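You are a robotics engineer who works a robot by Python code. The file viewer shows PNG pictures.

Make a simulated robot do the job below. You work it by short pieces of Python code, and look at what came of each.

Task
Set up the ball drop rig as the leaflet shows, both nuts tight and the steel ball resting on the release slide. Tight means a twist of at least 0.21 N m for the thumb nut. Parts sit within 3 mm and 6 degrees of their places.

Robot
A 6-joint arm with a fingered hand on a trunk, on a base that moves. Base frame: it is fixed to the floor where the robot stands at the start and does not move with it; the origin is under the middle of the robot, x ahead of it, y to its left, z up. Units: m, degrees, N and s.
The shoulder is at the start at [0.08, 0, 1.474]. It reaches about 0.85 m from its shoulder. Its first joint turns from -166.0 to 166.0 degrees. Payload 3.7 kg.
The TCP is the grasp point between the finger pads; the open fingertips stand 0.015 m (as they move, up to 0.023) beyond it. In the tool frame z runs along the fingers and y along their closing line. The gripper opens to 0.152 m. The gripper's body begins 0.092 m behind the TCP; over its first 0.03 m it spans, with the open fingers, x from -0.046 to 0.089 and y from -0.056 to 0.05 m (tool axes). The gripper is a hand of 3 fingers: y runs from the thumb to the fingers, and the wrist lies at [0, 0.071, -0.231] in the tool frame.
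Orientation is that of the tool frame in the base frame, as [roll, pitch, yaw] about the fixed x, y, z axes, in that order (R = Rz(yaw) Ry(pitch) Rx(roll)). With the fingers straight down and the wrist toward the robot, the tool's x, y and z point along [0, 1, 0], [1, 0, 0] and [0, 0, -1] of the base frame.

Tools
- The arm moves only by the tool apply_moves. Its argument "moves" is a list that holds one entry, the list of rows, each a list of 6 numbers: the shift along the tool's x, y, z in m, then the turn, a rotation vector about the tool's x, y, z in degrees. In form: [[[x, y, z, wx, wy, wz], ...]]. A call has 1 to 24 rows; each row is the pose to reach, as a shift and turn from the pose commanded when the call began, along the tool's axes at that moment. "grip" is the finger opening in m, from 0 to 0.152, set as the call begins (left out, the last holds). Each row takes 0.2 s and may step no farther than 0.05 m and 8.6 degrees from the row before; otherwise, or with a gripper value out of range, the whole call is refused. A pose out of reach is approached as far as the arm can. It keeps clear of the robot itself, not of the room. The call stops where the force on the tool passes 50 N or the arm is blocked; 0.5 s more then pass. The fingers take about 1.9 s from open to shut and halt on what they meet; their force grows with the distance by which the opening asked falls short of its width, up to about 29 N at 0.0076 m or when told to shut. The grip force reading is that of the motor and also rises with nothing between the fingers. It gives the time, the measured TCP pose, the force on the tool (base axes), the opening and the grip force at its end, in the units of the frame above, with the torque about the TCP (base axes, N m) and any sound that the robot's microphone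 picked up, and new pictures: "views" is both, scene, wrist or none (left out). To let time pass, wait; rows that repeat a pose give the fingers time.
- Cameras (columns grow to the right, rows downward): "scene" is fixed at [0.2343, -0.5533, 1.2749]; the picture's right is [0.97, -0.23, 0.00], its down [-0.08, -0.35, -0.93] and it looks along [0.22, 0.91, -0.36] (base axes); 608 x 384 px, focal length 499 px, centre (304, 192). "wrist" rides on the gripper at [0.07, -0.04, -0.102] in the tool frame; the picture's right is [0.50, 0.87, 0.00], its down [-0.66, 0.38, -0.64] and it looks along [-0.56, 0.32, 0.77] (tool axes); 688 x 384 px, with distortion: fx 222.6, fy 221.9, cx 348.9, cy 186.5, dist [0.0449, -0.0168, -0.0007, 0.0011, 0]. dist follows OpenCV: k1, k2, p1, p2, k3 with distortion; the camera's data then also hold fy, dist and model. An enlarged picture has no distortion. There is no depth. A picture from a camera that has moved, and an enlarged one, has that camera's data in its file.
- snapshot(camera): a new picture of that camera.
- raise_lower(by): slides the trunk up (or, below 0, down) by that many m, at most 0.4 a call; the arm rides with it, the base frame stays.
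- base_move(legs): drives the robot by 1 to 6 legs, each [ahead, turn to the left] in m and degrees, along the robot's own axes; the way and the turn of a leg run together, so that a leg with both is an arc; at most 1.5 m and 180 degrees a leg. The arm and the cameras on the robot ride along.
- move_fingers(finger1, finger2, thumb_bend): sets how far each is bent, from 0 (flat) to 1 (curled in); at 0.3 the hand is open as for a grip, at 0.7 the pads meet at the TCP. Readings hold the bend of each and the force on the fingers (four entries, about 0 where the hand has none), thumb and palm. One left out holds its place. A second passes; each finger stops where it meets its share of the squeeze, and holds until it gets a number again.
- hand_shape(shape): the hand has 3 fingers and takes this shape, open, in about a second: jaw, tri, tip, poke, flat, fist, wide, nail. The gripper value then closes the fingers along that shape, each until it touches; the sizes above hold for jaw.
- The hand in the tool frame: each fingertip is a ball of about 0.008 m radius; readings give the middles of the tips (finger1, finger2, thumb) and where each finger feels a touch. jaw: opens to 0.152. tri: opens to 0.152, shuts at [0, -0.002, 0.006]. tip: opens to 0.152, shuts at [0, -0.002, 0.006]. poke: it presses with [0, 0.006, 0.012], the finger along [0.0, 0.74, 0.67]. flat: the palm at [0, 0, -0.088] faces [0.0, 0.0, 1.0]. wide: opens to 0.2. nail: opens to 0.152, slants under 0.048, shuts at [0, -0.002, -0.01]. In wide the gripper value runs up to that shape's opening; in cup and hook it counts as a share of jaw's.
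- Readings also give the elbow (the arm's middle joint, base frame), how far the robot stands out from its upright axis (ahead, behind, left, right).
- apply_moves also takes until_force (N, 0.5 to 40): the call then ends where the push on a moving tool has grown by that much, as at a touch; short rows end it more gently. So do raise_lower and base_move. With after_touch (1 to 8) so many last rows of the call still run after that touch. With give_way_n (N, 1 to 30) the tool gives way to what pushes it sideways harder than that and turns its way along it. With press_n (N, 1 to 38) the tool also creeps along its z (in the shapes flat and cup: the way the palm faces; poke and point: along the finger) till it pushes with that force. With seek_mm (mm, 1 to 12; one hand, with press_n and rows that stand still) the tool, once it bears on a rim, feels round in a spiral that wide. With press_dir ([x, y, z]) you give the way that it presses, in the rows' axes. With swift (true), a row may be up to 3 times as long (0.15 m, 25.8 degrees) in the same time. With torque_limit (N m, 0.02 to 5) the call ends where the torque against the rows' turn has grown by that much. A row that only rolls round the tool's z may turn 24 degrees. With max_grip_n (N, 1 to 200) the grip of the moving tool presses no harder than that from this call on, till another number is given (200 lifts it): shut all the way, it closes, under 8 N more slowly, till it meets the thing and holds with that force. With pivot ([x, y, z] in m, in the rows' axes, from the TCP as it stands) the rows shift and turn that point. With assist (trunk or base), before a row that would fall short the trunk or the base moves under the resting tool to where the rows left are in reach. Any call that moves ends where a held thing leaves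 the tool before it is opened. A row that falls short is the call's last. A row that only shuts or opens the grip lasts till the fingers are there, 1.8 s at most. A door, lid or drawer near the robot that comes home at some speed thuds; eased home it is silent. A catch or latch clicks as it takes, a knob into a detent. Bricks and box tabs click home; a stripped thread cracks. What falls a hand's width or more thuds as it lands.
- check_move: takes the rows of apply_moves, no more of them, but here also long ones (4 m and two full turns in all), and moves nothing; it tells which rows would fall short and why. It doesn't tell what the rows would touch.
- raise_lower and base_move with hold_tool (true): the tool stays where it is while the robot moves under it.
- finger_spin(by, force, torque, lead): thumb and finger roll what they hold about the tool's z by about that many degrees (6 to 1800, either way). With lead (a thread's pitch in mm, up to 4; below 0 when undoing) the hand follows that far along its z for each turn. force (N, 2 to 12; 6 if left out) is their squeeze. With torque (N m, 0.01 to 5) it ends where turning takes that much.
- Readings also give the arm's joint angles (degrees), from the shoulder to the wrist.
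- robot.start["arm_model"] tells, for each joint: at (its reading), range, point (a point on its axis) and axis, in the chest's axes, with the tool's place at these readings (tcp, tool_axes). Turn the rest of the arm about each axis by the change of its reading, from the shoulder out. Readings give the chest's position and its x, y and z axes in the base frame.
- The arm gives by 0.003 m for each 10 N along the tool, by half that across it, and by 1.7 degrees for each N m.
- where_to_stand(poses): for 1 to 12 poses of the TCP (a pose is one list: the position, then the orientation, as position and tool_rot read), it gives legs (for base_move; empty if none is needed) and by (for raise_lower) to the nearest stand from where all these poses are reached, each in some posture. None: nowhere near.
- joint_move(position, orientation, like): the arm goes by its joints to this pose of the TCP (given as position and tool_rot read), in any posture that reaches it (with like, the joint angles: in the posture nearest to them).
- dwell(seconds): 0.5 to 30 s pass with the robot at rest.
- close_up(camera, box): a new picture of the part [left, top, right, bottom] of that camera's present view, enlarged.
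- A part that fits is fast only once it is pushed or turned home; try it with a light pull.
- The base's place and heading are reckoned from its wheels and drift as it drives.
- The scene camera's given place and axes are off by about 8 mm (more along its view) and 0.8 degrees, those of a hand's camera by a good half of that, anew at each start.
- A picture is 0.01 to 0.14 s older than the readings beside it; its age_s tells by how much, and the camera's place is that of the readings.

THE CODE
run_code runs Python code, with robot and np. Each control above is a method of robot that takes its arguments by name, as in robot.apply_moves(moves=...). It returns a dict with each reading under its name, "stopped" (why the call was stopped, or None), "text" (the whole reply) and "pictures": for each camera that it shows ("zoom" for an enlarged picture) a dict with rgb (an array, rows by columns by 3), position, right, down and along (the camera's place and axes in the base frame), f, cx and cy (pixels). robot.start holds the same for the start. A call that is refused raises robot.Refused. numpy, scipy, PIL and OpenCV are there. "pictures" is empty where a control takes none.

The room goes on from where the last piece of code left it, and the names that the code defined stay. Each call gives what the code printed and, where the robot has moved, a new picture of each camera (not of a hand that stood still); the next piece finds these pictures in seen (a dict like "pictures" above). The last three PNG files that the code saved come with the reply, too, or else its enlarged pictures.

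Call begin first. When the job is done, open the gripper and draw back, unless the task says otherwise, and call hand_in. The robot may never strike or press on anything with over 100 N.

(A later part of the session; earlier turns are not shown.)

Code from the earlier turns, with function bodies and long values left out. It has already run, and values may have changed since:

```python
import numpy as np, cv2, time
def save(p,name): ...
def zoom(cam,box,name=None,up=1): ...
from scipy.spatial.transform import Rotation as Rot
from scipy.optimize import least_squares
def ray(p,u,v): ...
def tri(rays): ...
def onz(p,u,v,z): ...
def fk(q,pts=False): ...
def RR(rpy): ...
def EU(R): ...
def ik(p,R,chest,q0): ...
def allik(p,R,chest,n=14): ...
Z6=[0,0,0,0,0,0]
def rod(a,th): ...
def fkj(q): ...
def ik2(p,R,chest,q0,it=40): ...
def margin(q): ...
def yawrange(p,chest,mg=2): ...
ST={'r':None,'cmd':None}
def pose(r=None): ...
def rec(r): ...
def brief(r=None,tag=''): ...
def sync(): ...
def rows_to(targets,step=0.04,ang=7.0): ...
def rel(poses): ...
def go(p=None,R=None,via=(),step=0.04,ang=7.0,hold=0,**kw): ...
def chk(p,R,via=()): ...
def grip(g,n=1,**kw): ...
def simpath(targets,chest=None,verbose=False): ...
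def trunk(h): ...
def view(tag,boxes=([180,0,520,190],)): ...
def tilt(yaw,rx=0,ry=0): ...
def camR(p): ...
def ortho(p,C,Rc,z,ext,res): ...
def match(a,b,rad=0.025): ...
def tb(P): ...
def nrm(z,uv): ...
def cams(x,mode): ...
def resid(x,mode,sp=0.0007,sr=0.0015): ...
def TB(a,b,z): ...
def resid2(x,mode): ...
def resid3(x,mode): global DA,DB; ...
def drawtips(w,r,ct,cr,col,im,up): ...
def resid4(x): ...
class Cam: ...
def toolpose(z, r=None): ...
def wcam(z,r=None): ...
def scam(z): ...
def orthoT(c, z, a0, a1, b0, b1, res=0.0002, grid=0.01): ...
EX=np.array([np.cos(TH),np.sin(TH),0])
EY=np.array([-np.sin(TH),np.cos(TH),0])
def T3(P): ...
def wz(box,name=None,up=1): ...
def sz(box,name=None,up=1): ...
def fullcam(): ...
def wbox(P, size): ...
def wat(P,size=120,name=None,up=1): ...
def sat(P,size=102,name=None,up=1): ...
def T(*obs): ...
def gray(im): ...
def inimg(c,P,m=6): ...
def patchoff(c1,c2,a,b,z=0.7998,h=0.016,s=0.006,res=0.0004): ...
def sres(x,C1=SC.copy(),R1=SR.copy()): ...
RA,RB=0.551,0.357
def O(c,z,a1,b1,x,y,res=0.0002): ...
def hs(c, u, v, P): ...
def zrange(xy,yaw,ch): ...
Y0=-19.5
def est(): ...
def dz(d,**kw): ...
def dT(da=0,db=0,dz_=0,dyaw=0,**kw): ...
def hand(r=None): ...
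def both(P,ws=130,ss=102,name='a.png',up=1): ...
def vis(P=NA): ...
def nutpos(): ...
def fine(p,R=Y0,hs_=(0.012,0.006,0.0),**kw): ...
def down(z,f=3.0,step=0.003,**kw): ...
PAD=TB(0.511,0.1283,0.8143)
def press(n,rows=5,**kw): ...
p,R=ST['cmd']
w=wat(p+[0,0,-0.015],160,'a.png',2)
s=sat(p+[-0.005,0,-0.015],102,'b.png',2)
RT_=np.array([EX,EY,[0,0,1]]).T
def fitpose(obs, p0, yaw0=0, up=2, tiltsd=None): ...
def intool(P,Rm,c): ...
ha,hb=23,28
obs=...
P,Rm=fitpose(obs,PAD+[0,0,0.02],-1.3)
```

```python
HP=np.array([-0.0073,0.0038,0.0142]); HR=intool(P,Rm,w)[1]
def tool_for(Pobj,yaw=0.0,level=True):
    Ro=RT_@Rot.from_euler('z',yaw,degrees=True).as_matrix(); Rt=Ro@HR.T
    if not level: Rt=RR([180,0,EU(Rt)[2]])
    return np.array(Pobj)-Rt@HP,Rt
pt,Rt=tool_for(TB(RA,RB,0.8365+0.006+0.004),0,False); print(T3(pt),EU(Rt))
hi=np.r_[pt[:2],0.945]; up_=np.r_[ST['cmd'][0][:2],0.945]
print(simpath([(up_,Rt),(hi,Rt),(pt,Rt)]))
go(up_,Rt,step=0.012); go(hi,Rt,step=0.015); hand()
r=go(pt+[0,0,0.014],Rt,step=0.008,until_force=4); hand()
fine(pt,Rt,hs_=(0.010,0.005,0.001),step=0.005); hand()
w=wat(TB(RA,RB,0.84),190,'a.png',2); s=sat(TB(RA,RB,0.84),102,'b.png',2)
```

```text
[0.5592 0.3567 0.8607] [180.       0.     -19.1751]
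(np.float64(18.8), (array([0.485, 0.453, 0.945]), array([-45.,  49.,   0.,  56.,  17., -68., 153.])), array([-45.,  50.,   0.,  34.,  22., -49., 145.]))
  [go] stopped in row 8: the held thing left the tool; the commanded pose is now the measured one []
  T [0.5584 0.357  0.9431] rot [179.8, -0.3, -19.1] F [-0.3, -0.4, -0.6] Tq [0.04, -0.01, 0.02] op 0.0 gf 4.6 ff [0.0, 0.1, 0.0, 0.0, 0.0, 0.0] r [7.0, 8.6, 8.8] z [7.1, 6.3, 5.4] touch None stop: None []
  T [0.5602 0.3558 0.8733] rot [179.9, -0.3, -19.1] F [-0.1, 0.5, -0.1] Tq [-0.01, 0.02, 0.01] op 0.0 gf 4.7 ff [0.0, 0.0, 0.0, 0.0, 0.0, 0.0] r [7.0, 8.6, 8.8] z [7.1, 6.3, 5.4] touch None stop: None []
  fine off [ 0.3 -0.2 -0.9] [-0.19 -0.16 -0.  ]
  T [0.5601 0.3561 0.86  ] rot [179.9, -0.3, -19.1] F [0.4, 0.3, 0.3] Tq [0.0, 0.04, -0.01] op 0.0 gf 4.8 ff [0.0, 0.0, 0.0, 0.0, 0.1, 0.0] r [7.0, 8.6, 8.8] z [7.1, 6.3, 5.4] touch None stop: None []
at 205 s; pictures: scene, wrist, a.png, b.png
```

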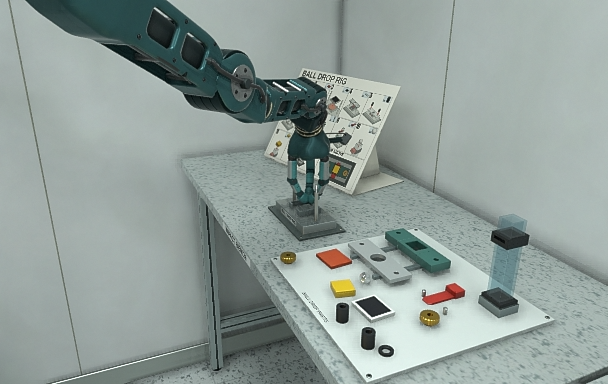

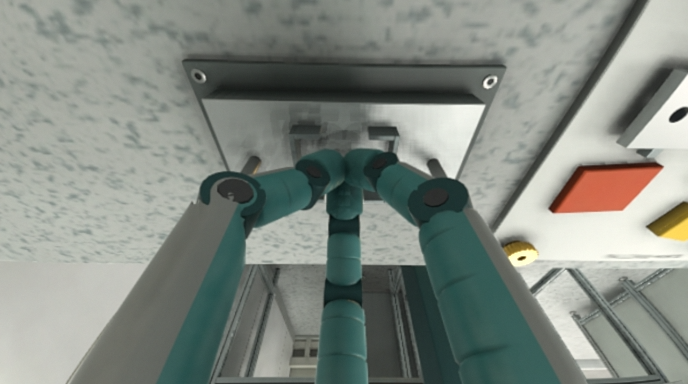

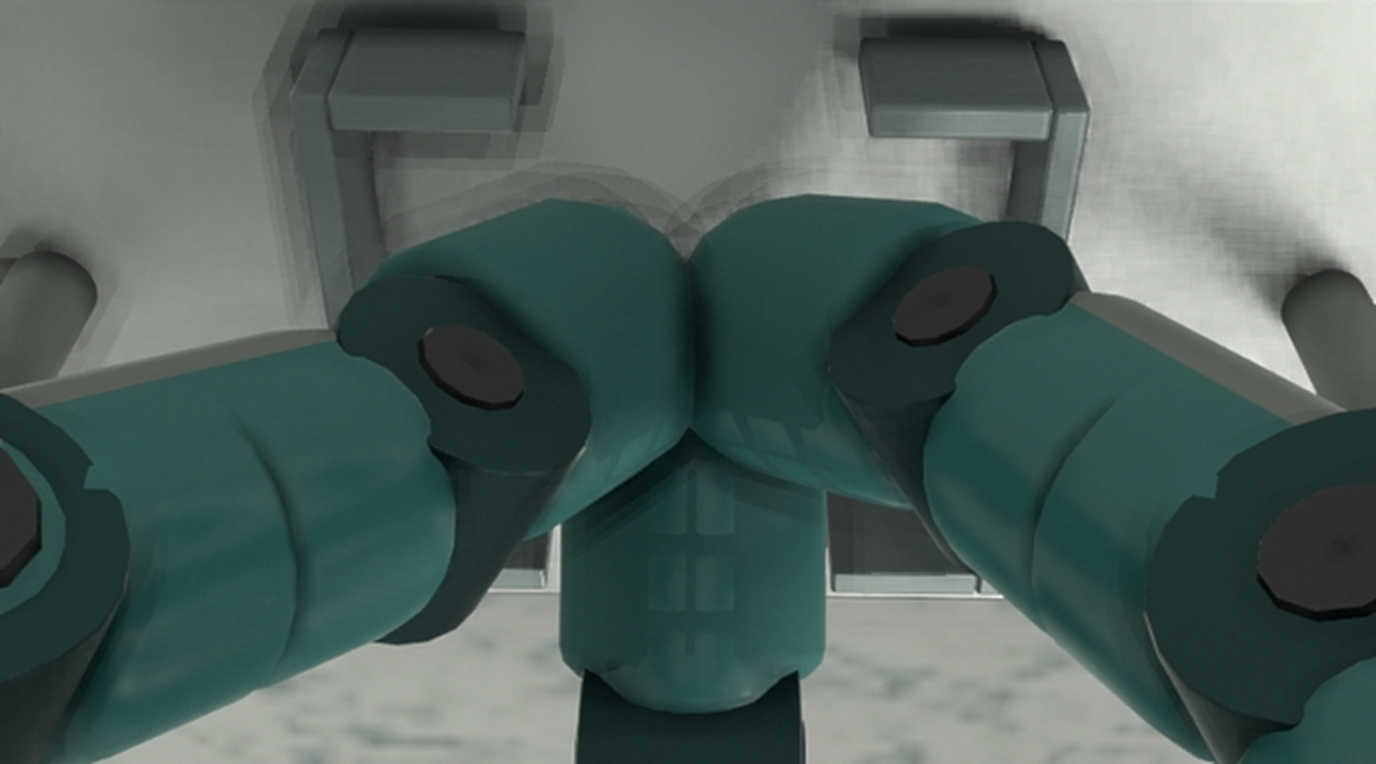

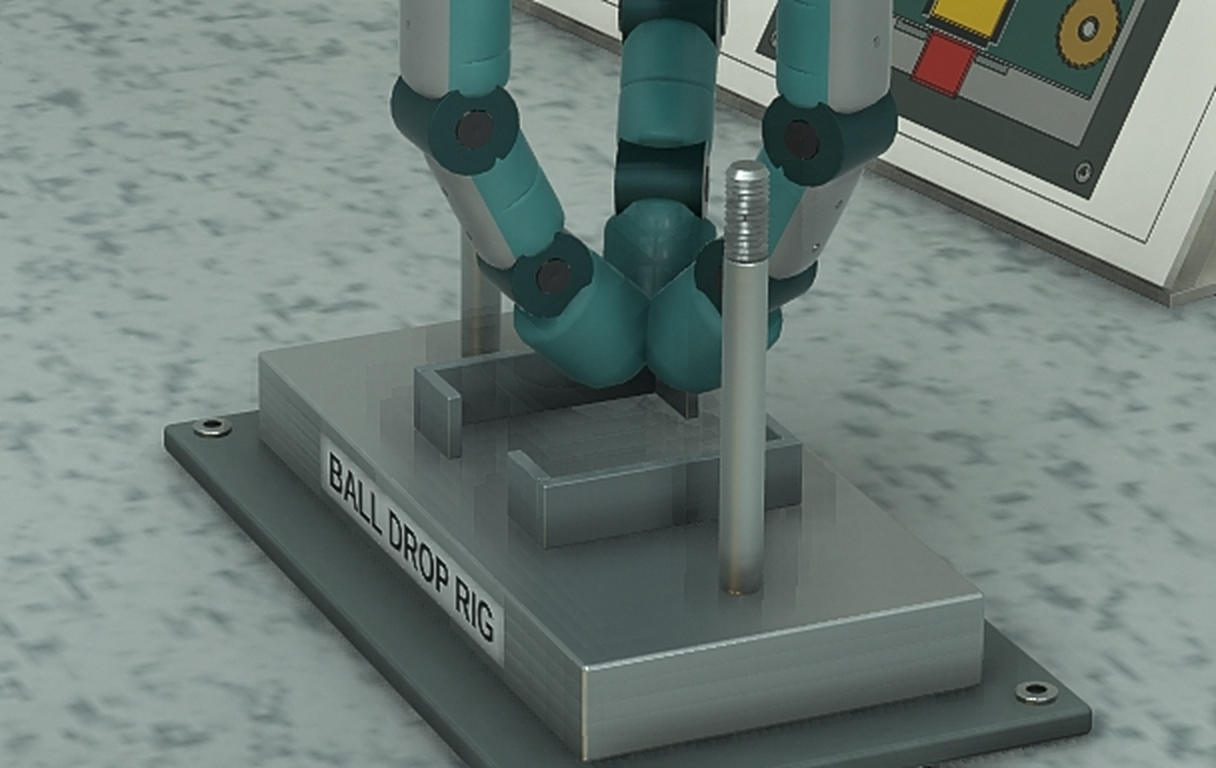

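```python
_go=go
def go(p=None,R=None,**kw):
    r=_go(p,R,**kw)
    if r['stopped'] and not ('until_force' in kw or 'torque_limit' in kw) : raise RuntimeError(r['stopped'])
    if r['stopped'] and 'left the tool' in r['stopped']: raise RuntimeError(r['stopped'])
    return r
# the empty approach also tells where the pocket is for this arm pose
rigobs=[(w,512,131,(23.8,14.25,0)),(w,870,137,(23.8,-14.25,0)),(w,1088,112,(26.5,-31.5,0)),(w,292,97,(26.5,31.5,0)),(s,543,487,(-26.5,-31.5,0)),(s,802,443,(26.5,-31.5,0)),(s,414,369,(-26.5,31.5,0))]
fitpose(rigobs,TB(RA,RB,0.8365),0,tiltsd=0.2)
dz(0.09,step=0.02)
go(TB(0.52,0.14,0.95),Y0,grip=0.08); fine(TB(0.52,0.135,0.87)); 
w,s=both(PAD,220,128)
save(orthoT(w,0.8143,0.46,0.56,0.08,0.19,0.0001,0.005),'b.png')
```

```text
fit [0.5502 0.357  0.8373] rot [-0.17 -0.04 -0.2 ] res mm [ 0.04 -0.02 -0.02  0.05  0.24 -0.11 -0.16 -0.14 -0.23  0.16  0.4   0.02 -0.48 -0.21 -0.17 -0.04]
  fine off [-0.4 -1.7 -1.1] [-0.08  0.15 -0.08]
at 211 s; pictures: scene, wrist, a.png, b.png
```

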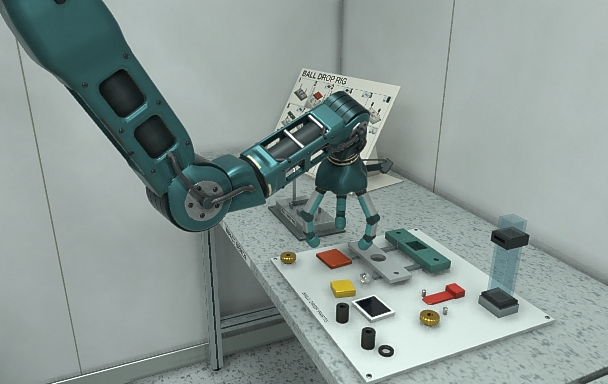

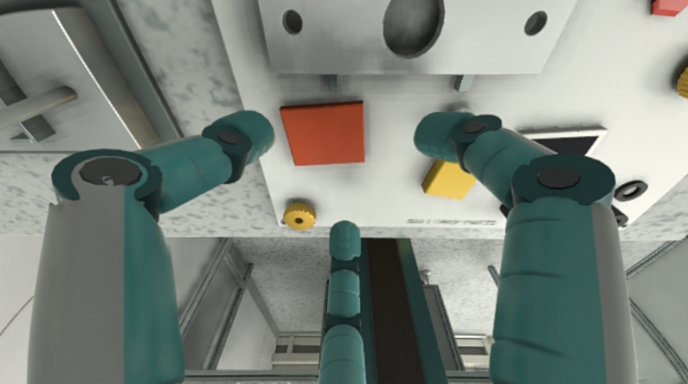

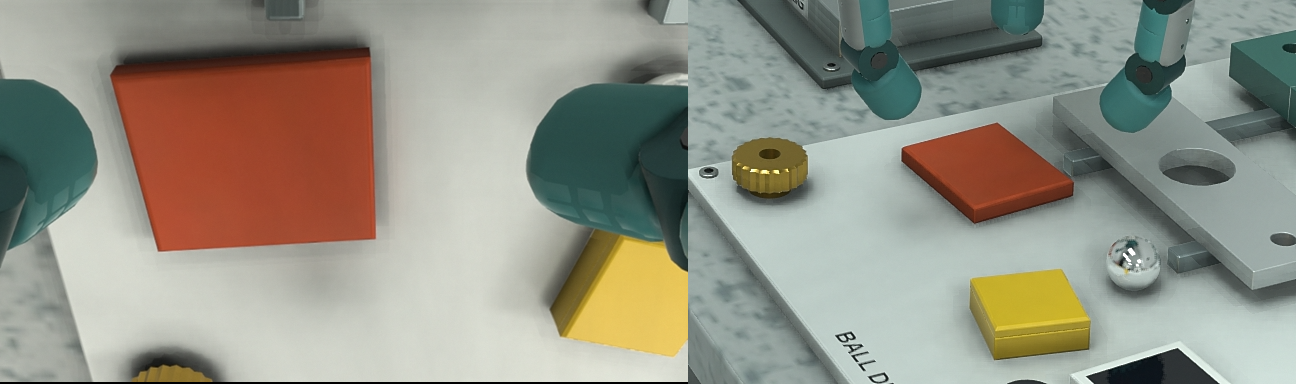

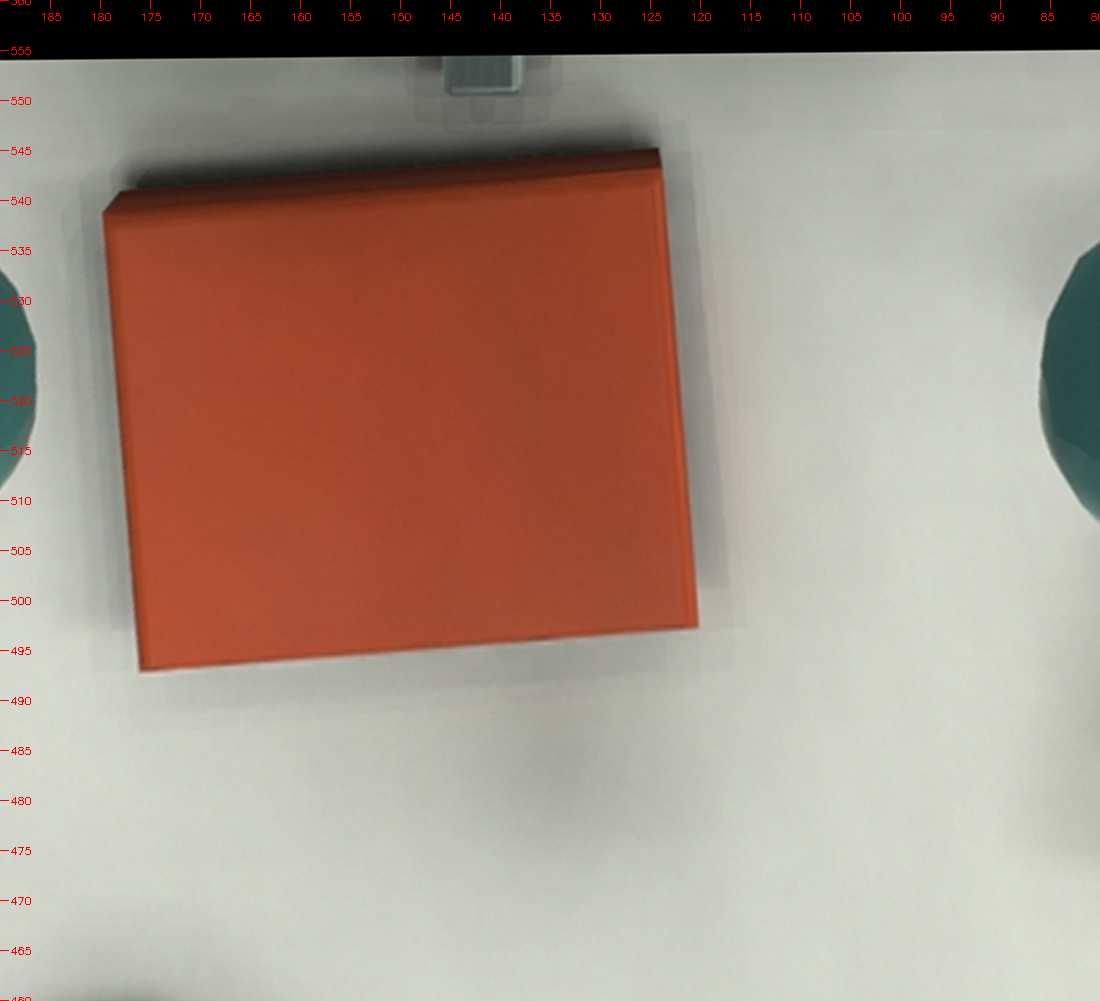

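```python
def RZ(d): return Rot.from_euler('z',d,degrees=True).as_matrix()
def nailgrab(c,yaw,ztop,xc=0.0085):
    ph=TB(c[0],c[1],0)+RZ(yaw)@EX*xc
    grip(0.053,6); rec(robot.dwell(seconds=0.5))
    fine(ph+[0,0,ztop+0.022],Y0+yaw); hand()
    r=down(ztop+0.008,f=1.5,step=0.001); hand()
    r=press(3); hand()
    return ph
ph=nailgrab((0.518,0.150),4.5,0.8143)
w,s=both(TB(0.518,0.15,0.814),200,102)
```

```text
fine off [-0.2  0.5  1. ] [0.14 0.12 0.26]
  T [0.5273 0.1499 0.8352] rot [-179.9, -0.3, -15.3] F [-0.8, 0.1, -0.3] Tq [0.01, 0.03, 0.0] op 0.0539 gf 0.1 ff [0.0, 0.0, 0.0, 0.0, 0.1, 0.1] r [34.0, 35.0, 35.3] z [5.7, 6.0, 6.3] touch None stop: None []
  [go] stopped in row 10: the force on the tool changed by as much as was asked; the commanded pose now lies on the row's line, as far along as the tool got []
  T [0.5272 0.1503 0.8281] rot [-179.8, -0.3, -15.3] F [-0.2, 0.4, 2.3] Tq [-0.03, 0.06, -0.02] op 0.0531 gf 0.0 ff [0.0, 1.4, 0.1, 0.0, 0.0, 0.1] r [34.0, 34.6, 35.3] z [5.7, 6.0, 6.3] touch [None, [-0.0268, 0.016, 0.0127], None] stop: stopped in row 10: the force on the tool changed by as much as was asked; the commanded pose now lies on the row's line, as far along as the tool got []
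  T [0.528  0.1513 0.828 ] rot [-179.8, -0.3, -15.3] F [-0.35, -0.06, 2.12] Tq [-0.04, 0.05, 0.0] op 0.0543 gf 0.0 ff [0.4, 2.1, 0.1, 0.0, 0.3, 0.1] r [34.0, 36.1, 35.3] z [5.7, 6.6, 6.3] touch [[0.0259, 0.0172, 0.0121], [-0.0268, 0.0162, 0.0114], None] stop: None []
at 220 s; pictures: scene, wrist, a.png
```

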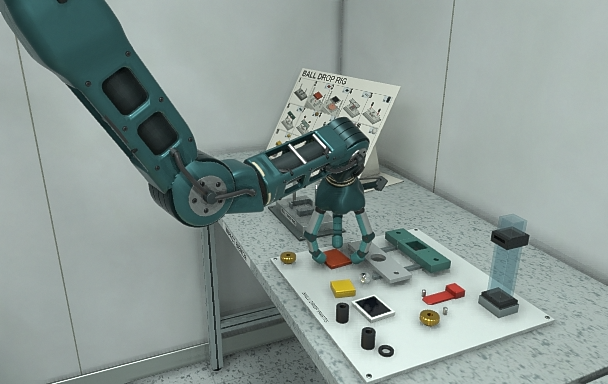

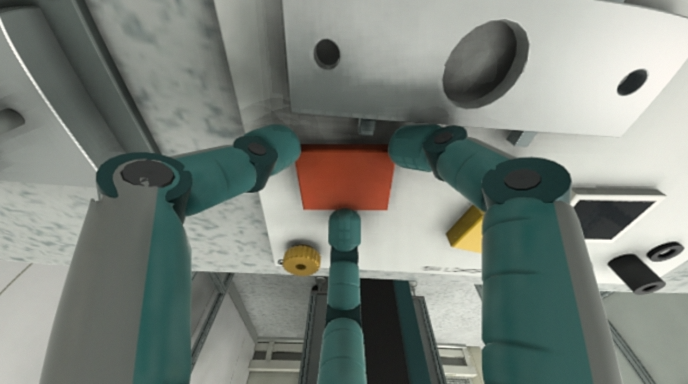

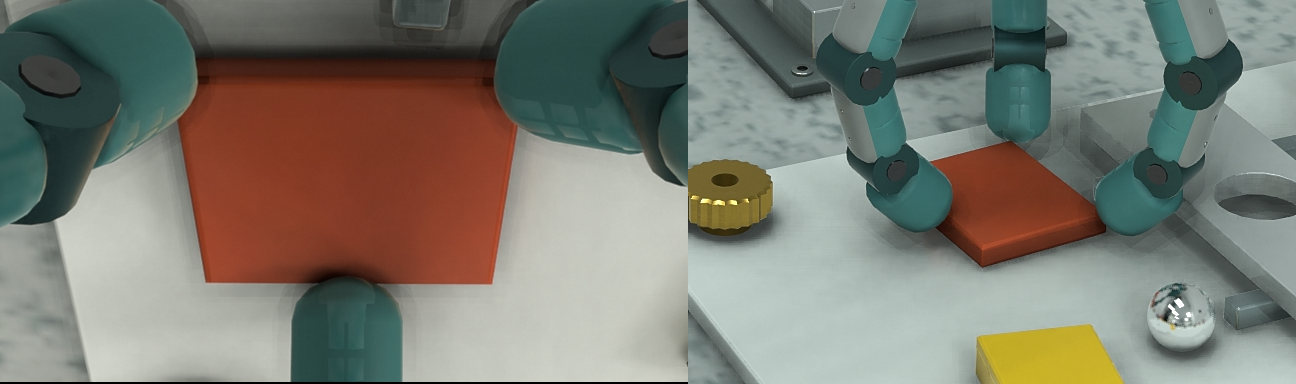

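```python
print('nut',T3(s.onz(725-688,180,0.8228)))
r=press(4.5); hand()
r=press(4.5,rows=6,grip=0.0,max_grip_n=5); hand()
r=rec(robot.dwell(seconds=0.5)); hand()
go(np.r_[ST['cmd'][0][:2],0.8455],step=0.002); hand()
w,s=both(TB(0.518,0.15,0.83),200,102)
```

```text
nut [0.4369 0.1789 0.8228]
  T [0.5278 0.1513 0.828 ] rot [-179.8, -0.3, -15.3] F [0.02, -0.32, 3.91] Tq [-0.07, 0.12, -0.01] op 0.0537 gf 0.1 ff [0.6, 3.0, 0.1, 0.0, 0.4, 0.0] r [34.0, 34.9, 35.3] z [5.7, 5.8, 6.3] touch [[0.0259, 0.0168, 0.0123], [-0.027, 0.0158, 0.011], [-0.0017, -0.0307, 0.0123]] stop: None []
  T [0.527  0.151  0.8293] rot [-179.7, -0.3, -15.2] F [-0.62, -0.5, 5.14] Tq [0.0, 0.08, 0.03] op 0.0493 gf 5.2 ff [3.4, 5.1, 0.0, 0.0, 2.3, 0.1] r [32.5, 33.7, 29.9] z [4.7, 5.4, 5.3] touch [[0.0257, 0.0173, 0.0142], [-0.0277, 0.0155, 0.0121], [-0.0025, -0.029, 0.0121]] stop: None []
  T [0.5271 0.151  0.8293] rot [-179.7, -0.3, -15.2] F [-0.54, -1.11, 5.51] Tq [0.01, 0.06, 0.0] op 0.0493 gf 4.7 ff [3.5, 5.0, 0.0, 0.1, 2.2, 0.1] r [32.5, 33.7, 29.9] z [4.7, 5.4, 5.3] touch [[0.0262, 0.0166, 0.0134], [-0.0271, 0.0149, 0.0124], [-0.0022, -0.0286, 0.0119]] stop: None []
  T [0.5268 0.1494 0.8433] rot [-179.8, -0.3, -15.2] F [0.1, -0.5, -0.4] Tq [-0.03, -0.01, 0.01] op 0.0489 gf 4.9 ff [3.2, 3.9, 0.1, 0.0, 1.7, 0.0] r [32.5, 32.4, 29.9] z [6.7, 5.8, 5.3] touch [[0.0268, 0.0177, 0.0141], [-0.028, 0.0151, 0.0138], [-0.0022, -0.0303, 0.0149]] stop: None []
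at 225 s; pictures: scene, wrist, a.png
```

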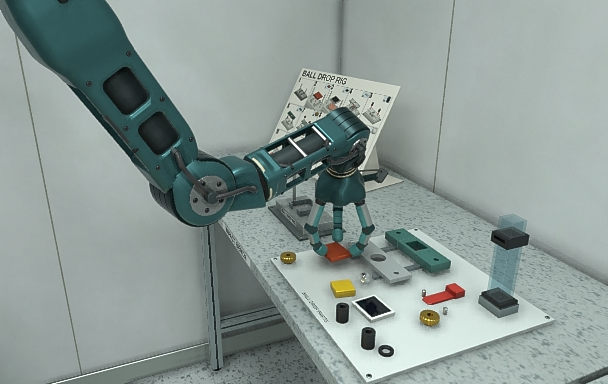

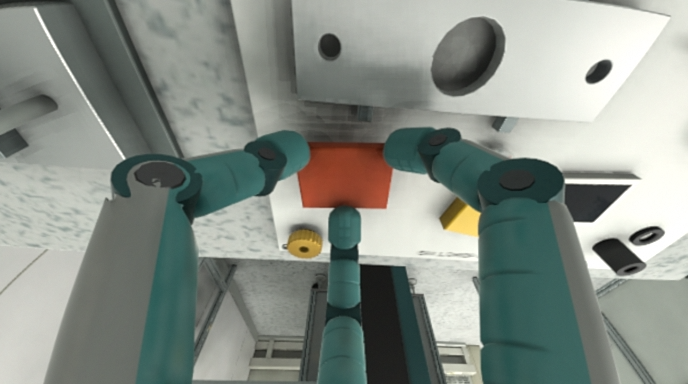

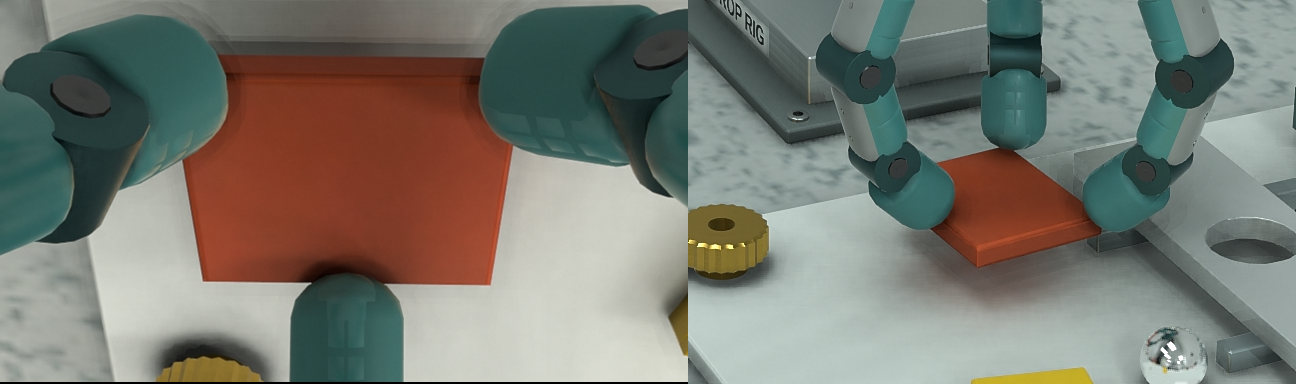

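```python
dz(0.004,step=0.002)
go(TB(0.4369+0.0085,0.1789,ST['cmd'][0][2]),Y0,step=0.006); hand()
r=down(0.8425,f=1.2,step=0.001); hand()
grip(0.082,2); hand()
dz(0.02,step=0.01)
w,s=both(TB(0.437,0.179,0.829),220,110)
save(orthoT(w,0.829,0.39,0.48,0.13,0.23,0.0001,0.005),'b.png')
```

```text
T [0.4472 0.1797 0.8471] rot [-179.6, -0.4, -19.4] F [-0.5, -0.4, 0.4] Tq [0.02, -0.02, 0.02] op 0.0489 gf 5.0 ff [3.2, 3.8, 0.1, 0.0, 1.7, 0.0] r [32.5, 32.4, 29.9] z [6.7, 5.8, 5.3] touch [[0.0263, 0.0169, 0.0142], [-0.0278, 0.0152, 0.0144], [-0.0025, -0.0313, 0.0144]] stop: None []
  [go] stopped in row 6: the force on the tool changed by as much as was asked; the commanded pose now lies on the row's line, as far along as the tool got []
  T [0.4463 0.1808 0.8433] rot [-179.6, -0.2, -19.2] F [-0.3, 0.0, 1.1] Tq [0.03, 0.01, 0.01] op 0.0489 gf 5.0 ff [3.3, 3.8, 0.0, 0.0, 1.8, 0.0] r [32.5, 32.4, 29.9] z [6.7, 5.8, 5.3] touch [[0.026, 0.0169, 0.0139], [-0.028, 0.0151, 0.0137], [-0.0018, -0.0307, 0.0143]] stop: stopped in row 6: the force on the tool changed by as much as was asked; the commanded pose now lies on the row's line, as far along as the tool got []
  T [0.4462 0.1809 0.8431] rot [-179.7, -0.4, -19.4] F [0.18, 0.04, -0.07] Tq [0.01, -0.01, 0.0] op 0.0812 gf 0.1 ff [0.0, 0.1, 0.1, 0.0, 0.0, 0.0] r [48.6, 48.9, 48.3] z [6.1, 6.1, 6.3] touch None stop: None []
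at 233 s; pictures: scene, wrist, a.png, b.png
```

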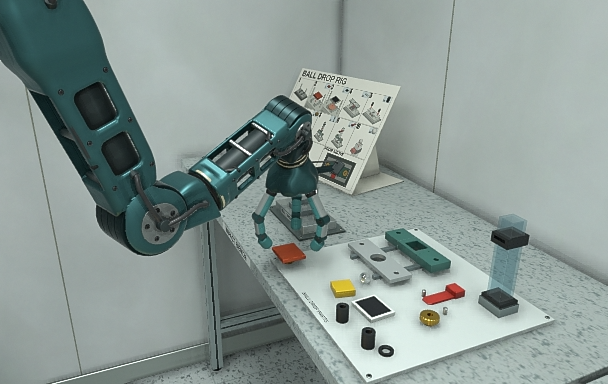

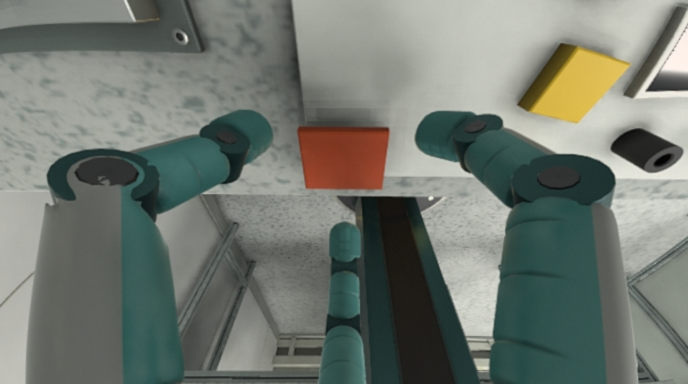

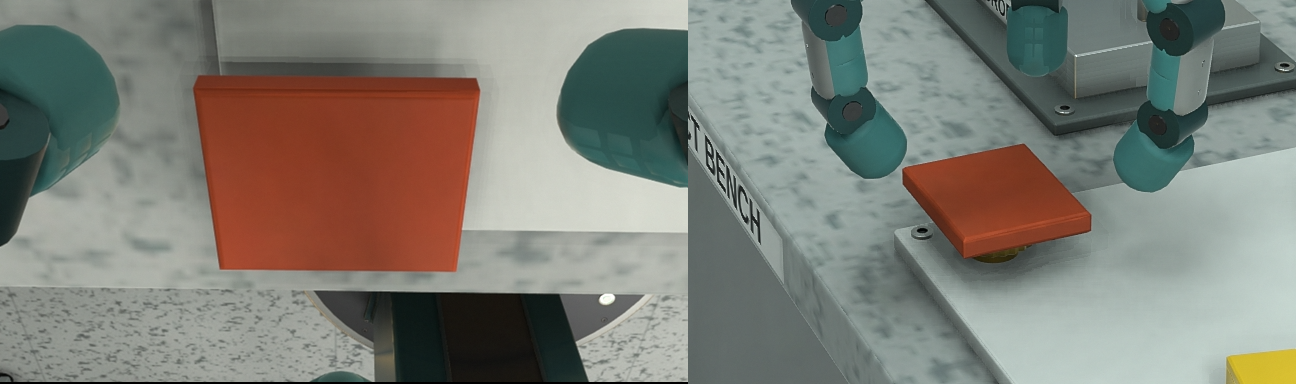

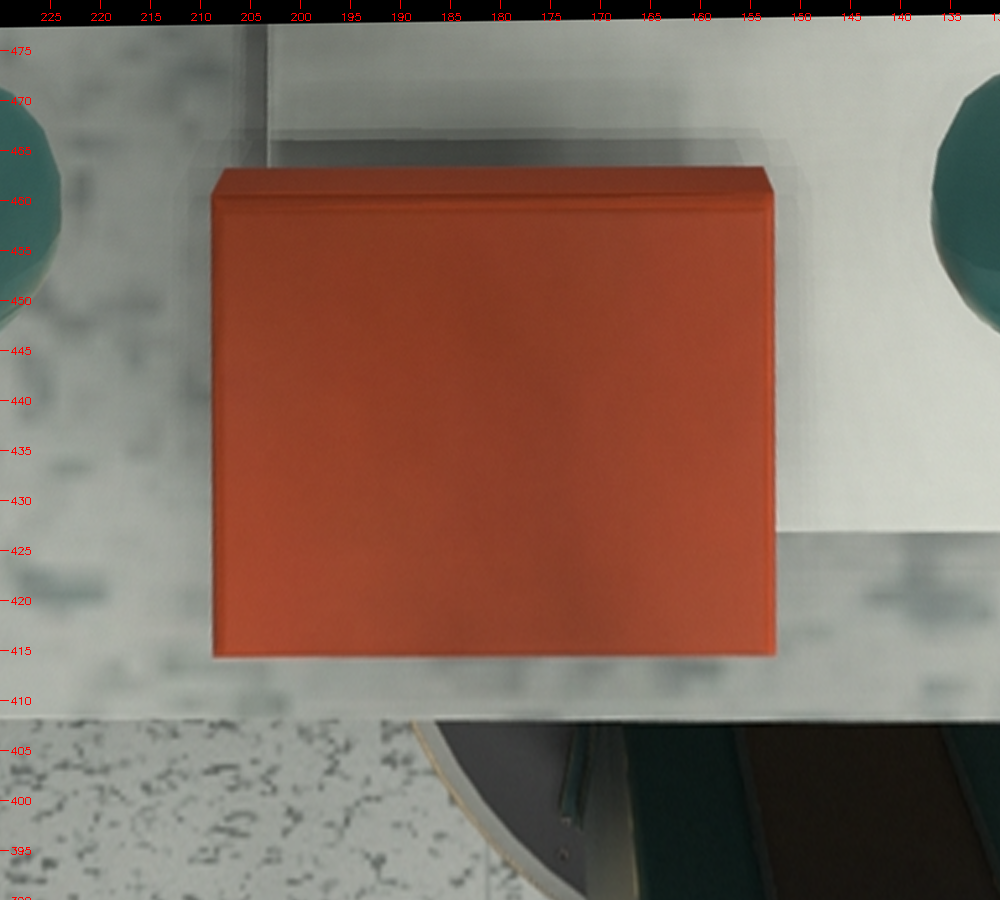

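```python
fine(TB(0.4440,0.1807,0.8342),Y0+0.1,step=0.006); hand()
r=grip(0.0,3,max_grip_n=5); r=rec(robot.dwell(seconds=1.5)); hand()
r=grip(0.0,3,max_grip_n=8); hand()
dz(0.004,step=0.002); hand()
def shot(P,ws=170):
    w=wat(P,ws); return w
P_=TB(0.4376,0.1807,0.833); w0=shot(P_)
r=rec(robot.dwell(seconds=15)); hand()
w,s=both(P_,170,102)
save(np.vstack([w0.rgb,w.rgb]),'b.png')
```

```text
fine off [ 1.6 -0.4  0.3] [ 0.17 -0.41  0.02]
  T [0.4433 0.1818 0.8333] rot [179.7, 0.1, -19.2] F [0.2, -0.5, -0.6] Tq [0.0, 0.0, 0.05] op 0.0812 gf 0.0 ff [0.0, 0.0, 0.1, 0.1, 0.0, 0.0] r [48.6, 48.9, 48.3] z [6.1, 6.1, 6.3] touch None stop: None []
  T [0.4434 0.1816 0.8334] rot [179.8, 0.1, -19.2] F [0.02, -0.09, 0.1] Tq [-0.02, 0.01, -0.01] op 0.0577 gf 5.0 ff [4.3, 4.1, 0.1, 0.1, 4.0, 0.0] r [38.0, 37.0, 37.7] z [6.0, 5.9, 6.0] touch [[0.0264, 0.0162, 0.0063], [-0.0273, 0.0161, 0.0065], [-0.0007, -0.0308, 0.006]] stop: None []
  T [0.4434 0.1816 0.8333] rot [179.8, 0.1, -19.2] F [0.29, -0.09, 0.19] Tq [-0.02, 0.01, -0.01] op 0.0587 gf 8.5 ff [6.8, 6.9, 0.1, 0.0, 6.7, 0.0] r [38.0, 37.0, 36.9] z [6.0, 5.9, 5.9] touch [[0.0268, 0.0166, 0.0057], [-0.0271, 0.0154, 0.0059], [-0.0025, -0.0309, 0.0059]] stop: None []
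  T [0.4423 0.1822 0.8385] rot [179.7, 0.0, -19.4] F [-0.2, 0.4, -0.4] Tq [-0.02, 0.03, -0.01] op 0.0586 gf 8.1 ff [6.8, 7.0, 0.0, 0.0, 6.7, 0.0] r [38.0, 37.0, 36.9] z [6.0, 5.9, 5.9] touch [[0.0267, 0.0166, 0.0062], [-0.0271, 0.0161, 0.0054], [-0.0022, -0.0311, 0.0057]] stop: None []
  T [0.4423 0.1823 0.8385] rot [179.8, 0.1, -19.3] F [-0.01, 0.06, -0.27] Tq [0.01, 0.0, 0.03] op 0.0583 gf 8.0 ff [6.7, 7.1, 0.0, 0.0, 6.9, 0.1] r [38.0, 37.0, 36.9] z [6.0, 5.9, 5.9] touch [[0.0269, 0.017, 0.0061], [-0.0272, 0.0162, 0.0066], [-0.0016, -0.0308, 0.0058]] stop: None []
at 255 s; pictures: scene, wrist, a.png, b.png
```

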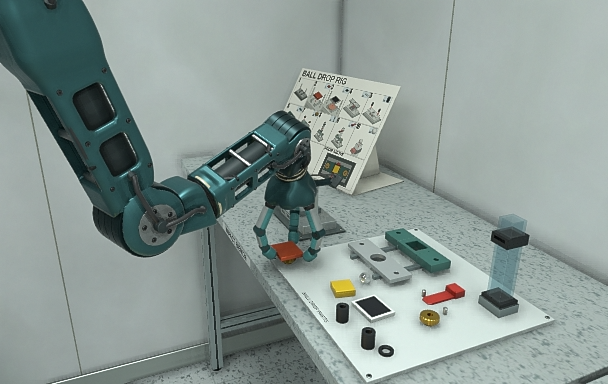

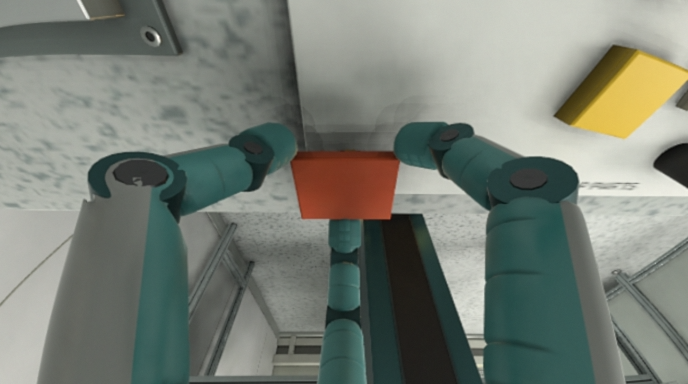

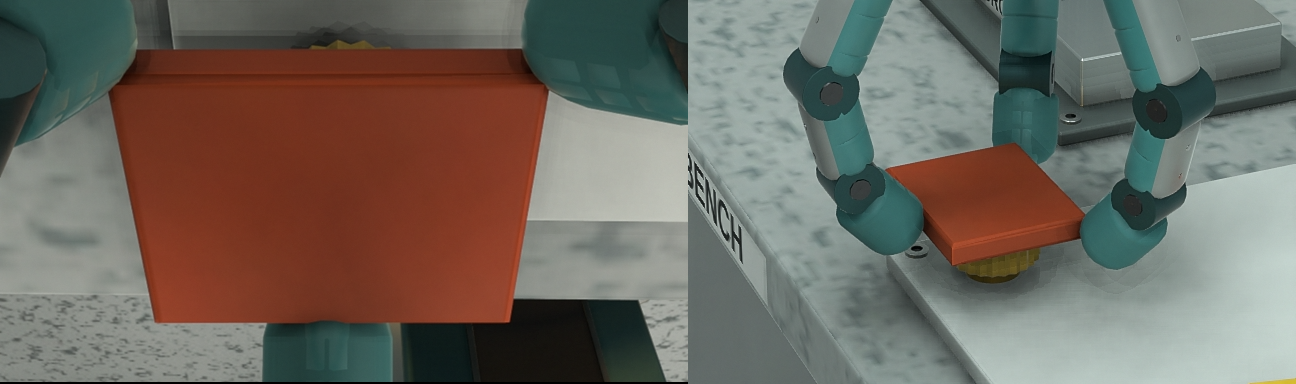

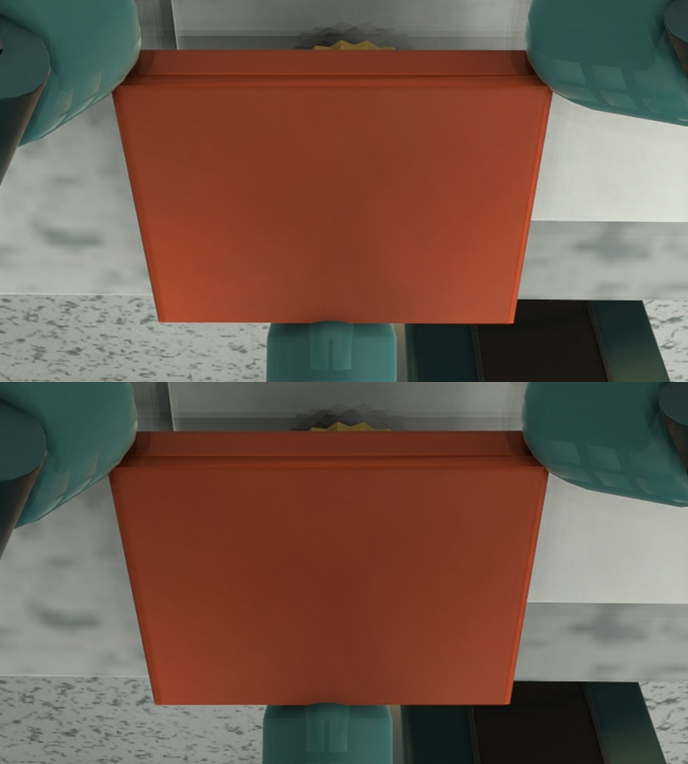

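```python
obs=[(w,154,322.5,(-ha,hb,0)),(w,510.5,322.5,(-ha,-hb,0)),(w,110,88,(ha,hb,0)),(w,548.5,87,(ha,-hb,0)),(w,140,50,(ha,hb,-6),(ha,-hb,-6)),(w,520,49.5,(ha,hb,-6),(ha,-hb,-6))]
P,Rm=fitpose(obs,P_,0,up=1); print(intool(P,Rm,w)[0],EU(w.tR))
obs+=[(s,953-688,264,(-ha,-hb,-6)),(s,1017-688,143,(ha,hb,0))]
P,Rm=fitpose(obs,P_,0,up=1); HP,HR=intool(P,Rm,w); print(HP)
pt,Rt=tool_for(TB(RA,RB,0.8365+0.006+0.006),0,False); print(T3(pt),EU(Rt))
z_hi=0.928
go(np.r_[ST['cmd'][0][:2],0.87],Rt,step=0.005); hand()
go(TB(0.47,0.26,0.87),Rt,step=0.008)
go(TB(0.47,0.26,z_hi),Rt,step=0.008); hand()
go(np.r_[pt[:2],z_hi],Rt,step=0.008); hand()
r=go(pt+[0,0,0.014],Rt,step=0.006,until_force=4); hand(); assert not r['stopped']
fine(pt,Rt,hs_=(0.010,0.005,0.001),step=0.004); hand()
w=wat(TB(RA,RB,0.84),190,'a.png',2); s=sat(TB(RA,RB,0.84),102,'b.png',2)
```

```text
fit [0.4341 0.1826 0.8341] rot [ 0.09 -1.22  0.77] res mm [ 0.44 -0.04 -0.41 -0.11 -0.44 -0.83  0.41 -0.76 -0.88 -0.89]
[-0.0076  0.005   0.0039] [179.7499   0.1284 -19.375 ]
fit [0.4348 0.1824 0.8345] rot [-0.94 -1.41  1.2 ] res mm [ 0.79 -0.45  0.14 -0.09 -0.43 -1.29  0.8  -0.98 -0.42 -0.6  -0.95 -0.21 -1.07 -0.91]
[-0.007   0.0049  0.0036]
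[0.5595 0.3576 0.8521] [180.       0.     -20.5739]
  T [0.4447 0.1816 0.8709] rot [179.9, 0.1, -20.8] F [0.7, -0.5, -1.0] Tq [0.01, -0.02, 0.0] op 0.058 gf 7.4 ff [6.5, 7.2, 0.1, 0.1, 6.8, 0.0] r [38.0, 37.0, 36.9] z [6.0, 5.9, 5.9] touch [[0.0268, 0.0169, 0.0065], [-0.0266, 0.0162, 0.0057], [-0.0013, -0.0306, 0.0056]] stop: None []
  T [0.4698 0.2604 0.927 ] rot [179.9, 0.1, -20.8] F [-0.3, 0.5, -0.7] Tq [0.0, -0.01, 0.0] op 0.0579 gf 7.9 ff [6.5, 7.4, 0.1, 0.1, 6.8, 0.0] r [38.0, 37.0, 36.9] z [6.0, 5.9, 5.9] touch [[0.0267, 0.0176, 0.0059], [-0.0265, 0.016, 0.0061], [-0.0019, -0.0311, 0.006]] stop: None []
  T [0.5597 0.3584 0.9271] rot [179.8, 0.1, -20.8] F [0.1, -0.3, 0.3] Tq [-0.04, 0.0, 0.01] op 0.0579 gf 7.7 ff [6.6, 7.5, 0.0, 0.1, 6.8, 0.0] r [38.0, 37.0, 36.9] z [6.0, 5.9, 5.9] touch [[0.0268, 0.0158, 0.0061], [-0.0263, 0.0152, 0.0056], [-0.0021, -0.0313, 0.0061]] stop: None []
  T [0.5588 0.3583 0.8646] rot [179.9, 0.1, -20.8] F [-0.1, -0.2, 0.0] Tq [-0.06, -0.02, 0.03] op 0.0588 gf 8.3 ff [6.9, 7.6, 0.0, 0.0, 6.4, 0.1] r [37.1, 37.0, 36.9] z [5.7, 5.9, 5.9] touch [[0.0271, 0.0173, 0.0053], [-0.0269, 0.0161, 0.0052], [-0.0016, -0.0304, 0.006]] stop: None []
  fine off [-0.6  0.9  0.3] [-0.19  0.12 -0.25]
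  T [0.5602 0.357  0.8533] rot [-179.9, -0.1, -20.4] F [-0.8, -0.4, 3.2] Tq [-0.11, -0.07, -0.04] op 0.0591 gf 8.3 ff [10.9, 7.4, 0.0, 0.0, 6.1, 0.0] r [36.8, 37.0, 36.9] z [5.3, 5.9, 5.9] touch [[0.0281, 0.0173, 0.0089], [-0.0272, 0.0165, 0.0066], [-0.0031, -0.0308, 0.0063]] stop: None []
at 272 s; pictures: scene, wrist, a.png, b.png
```

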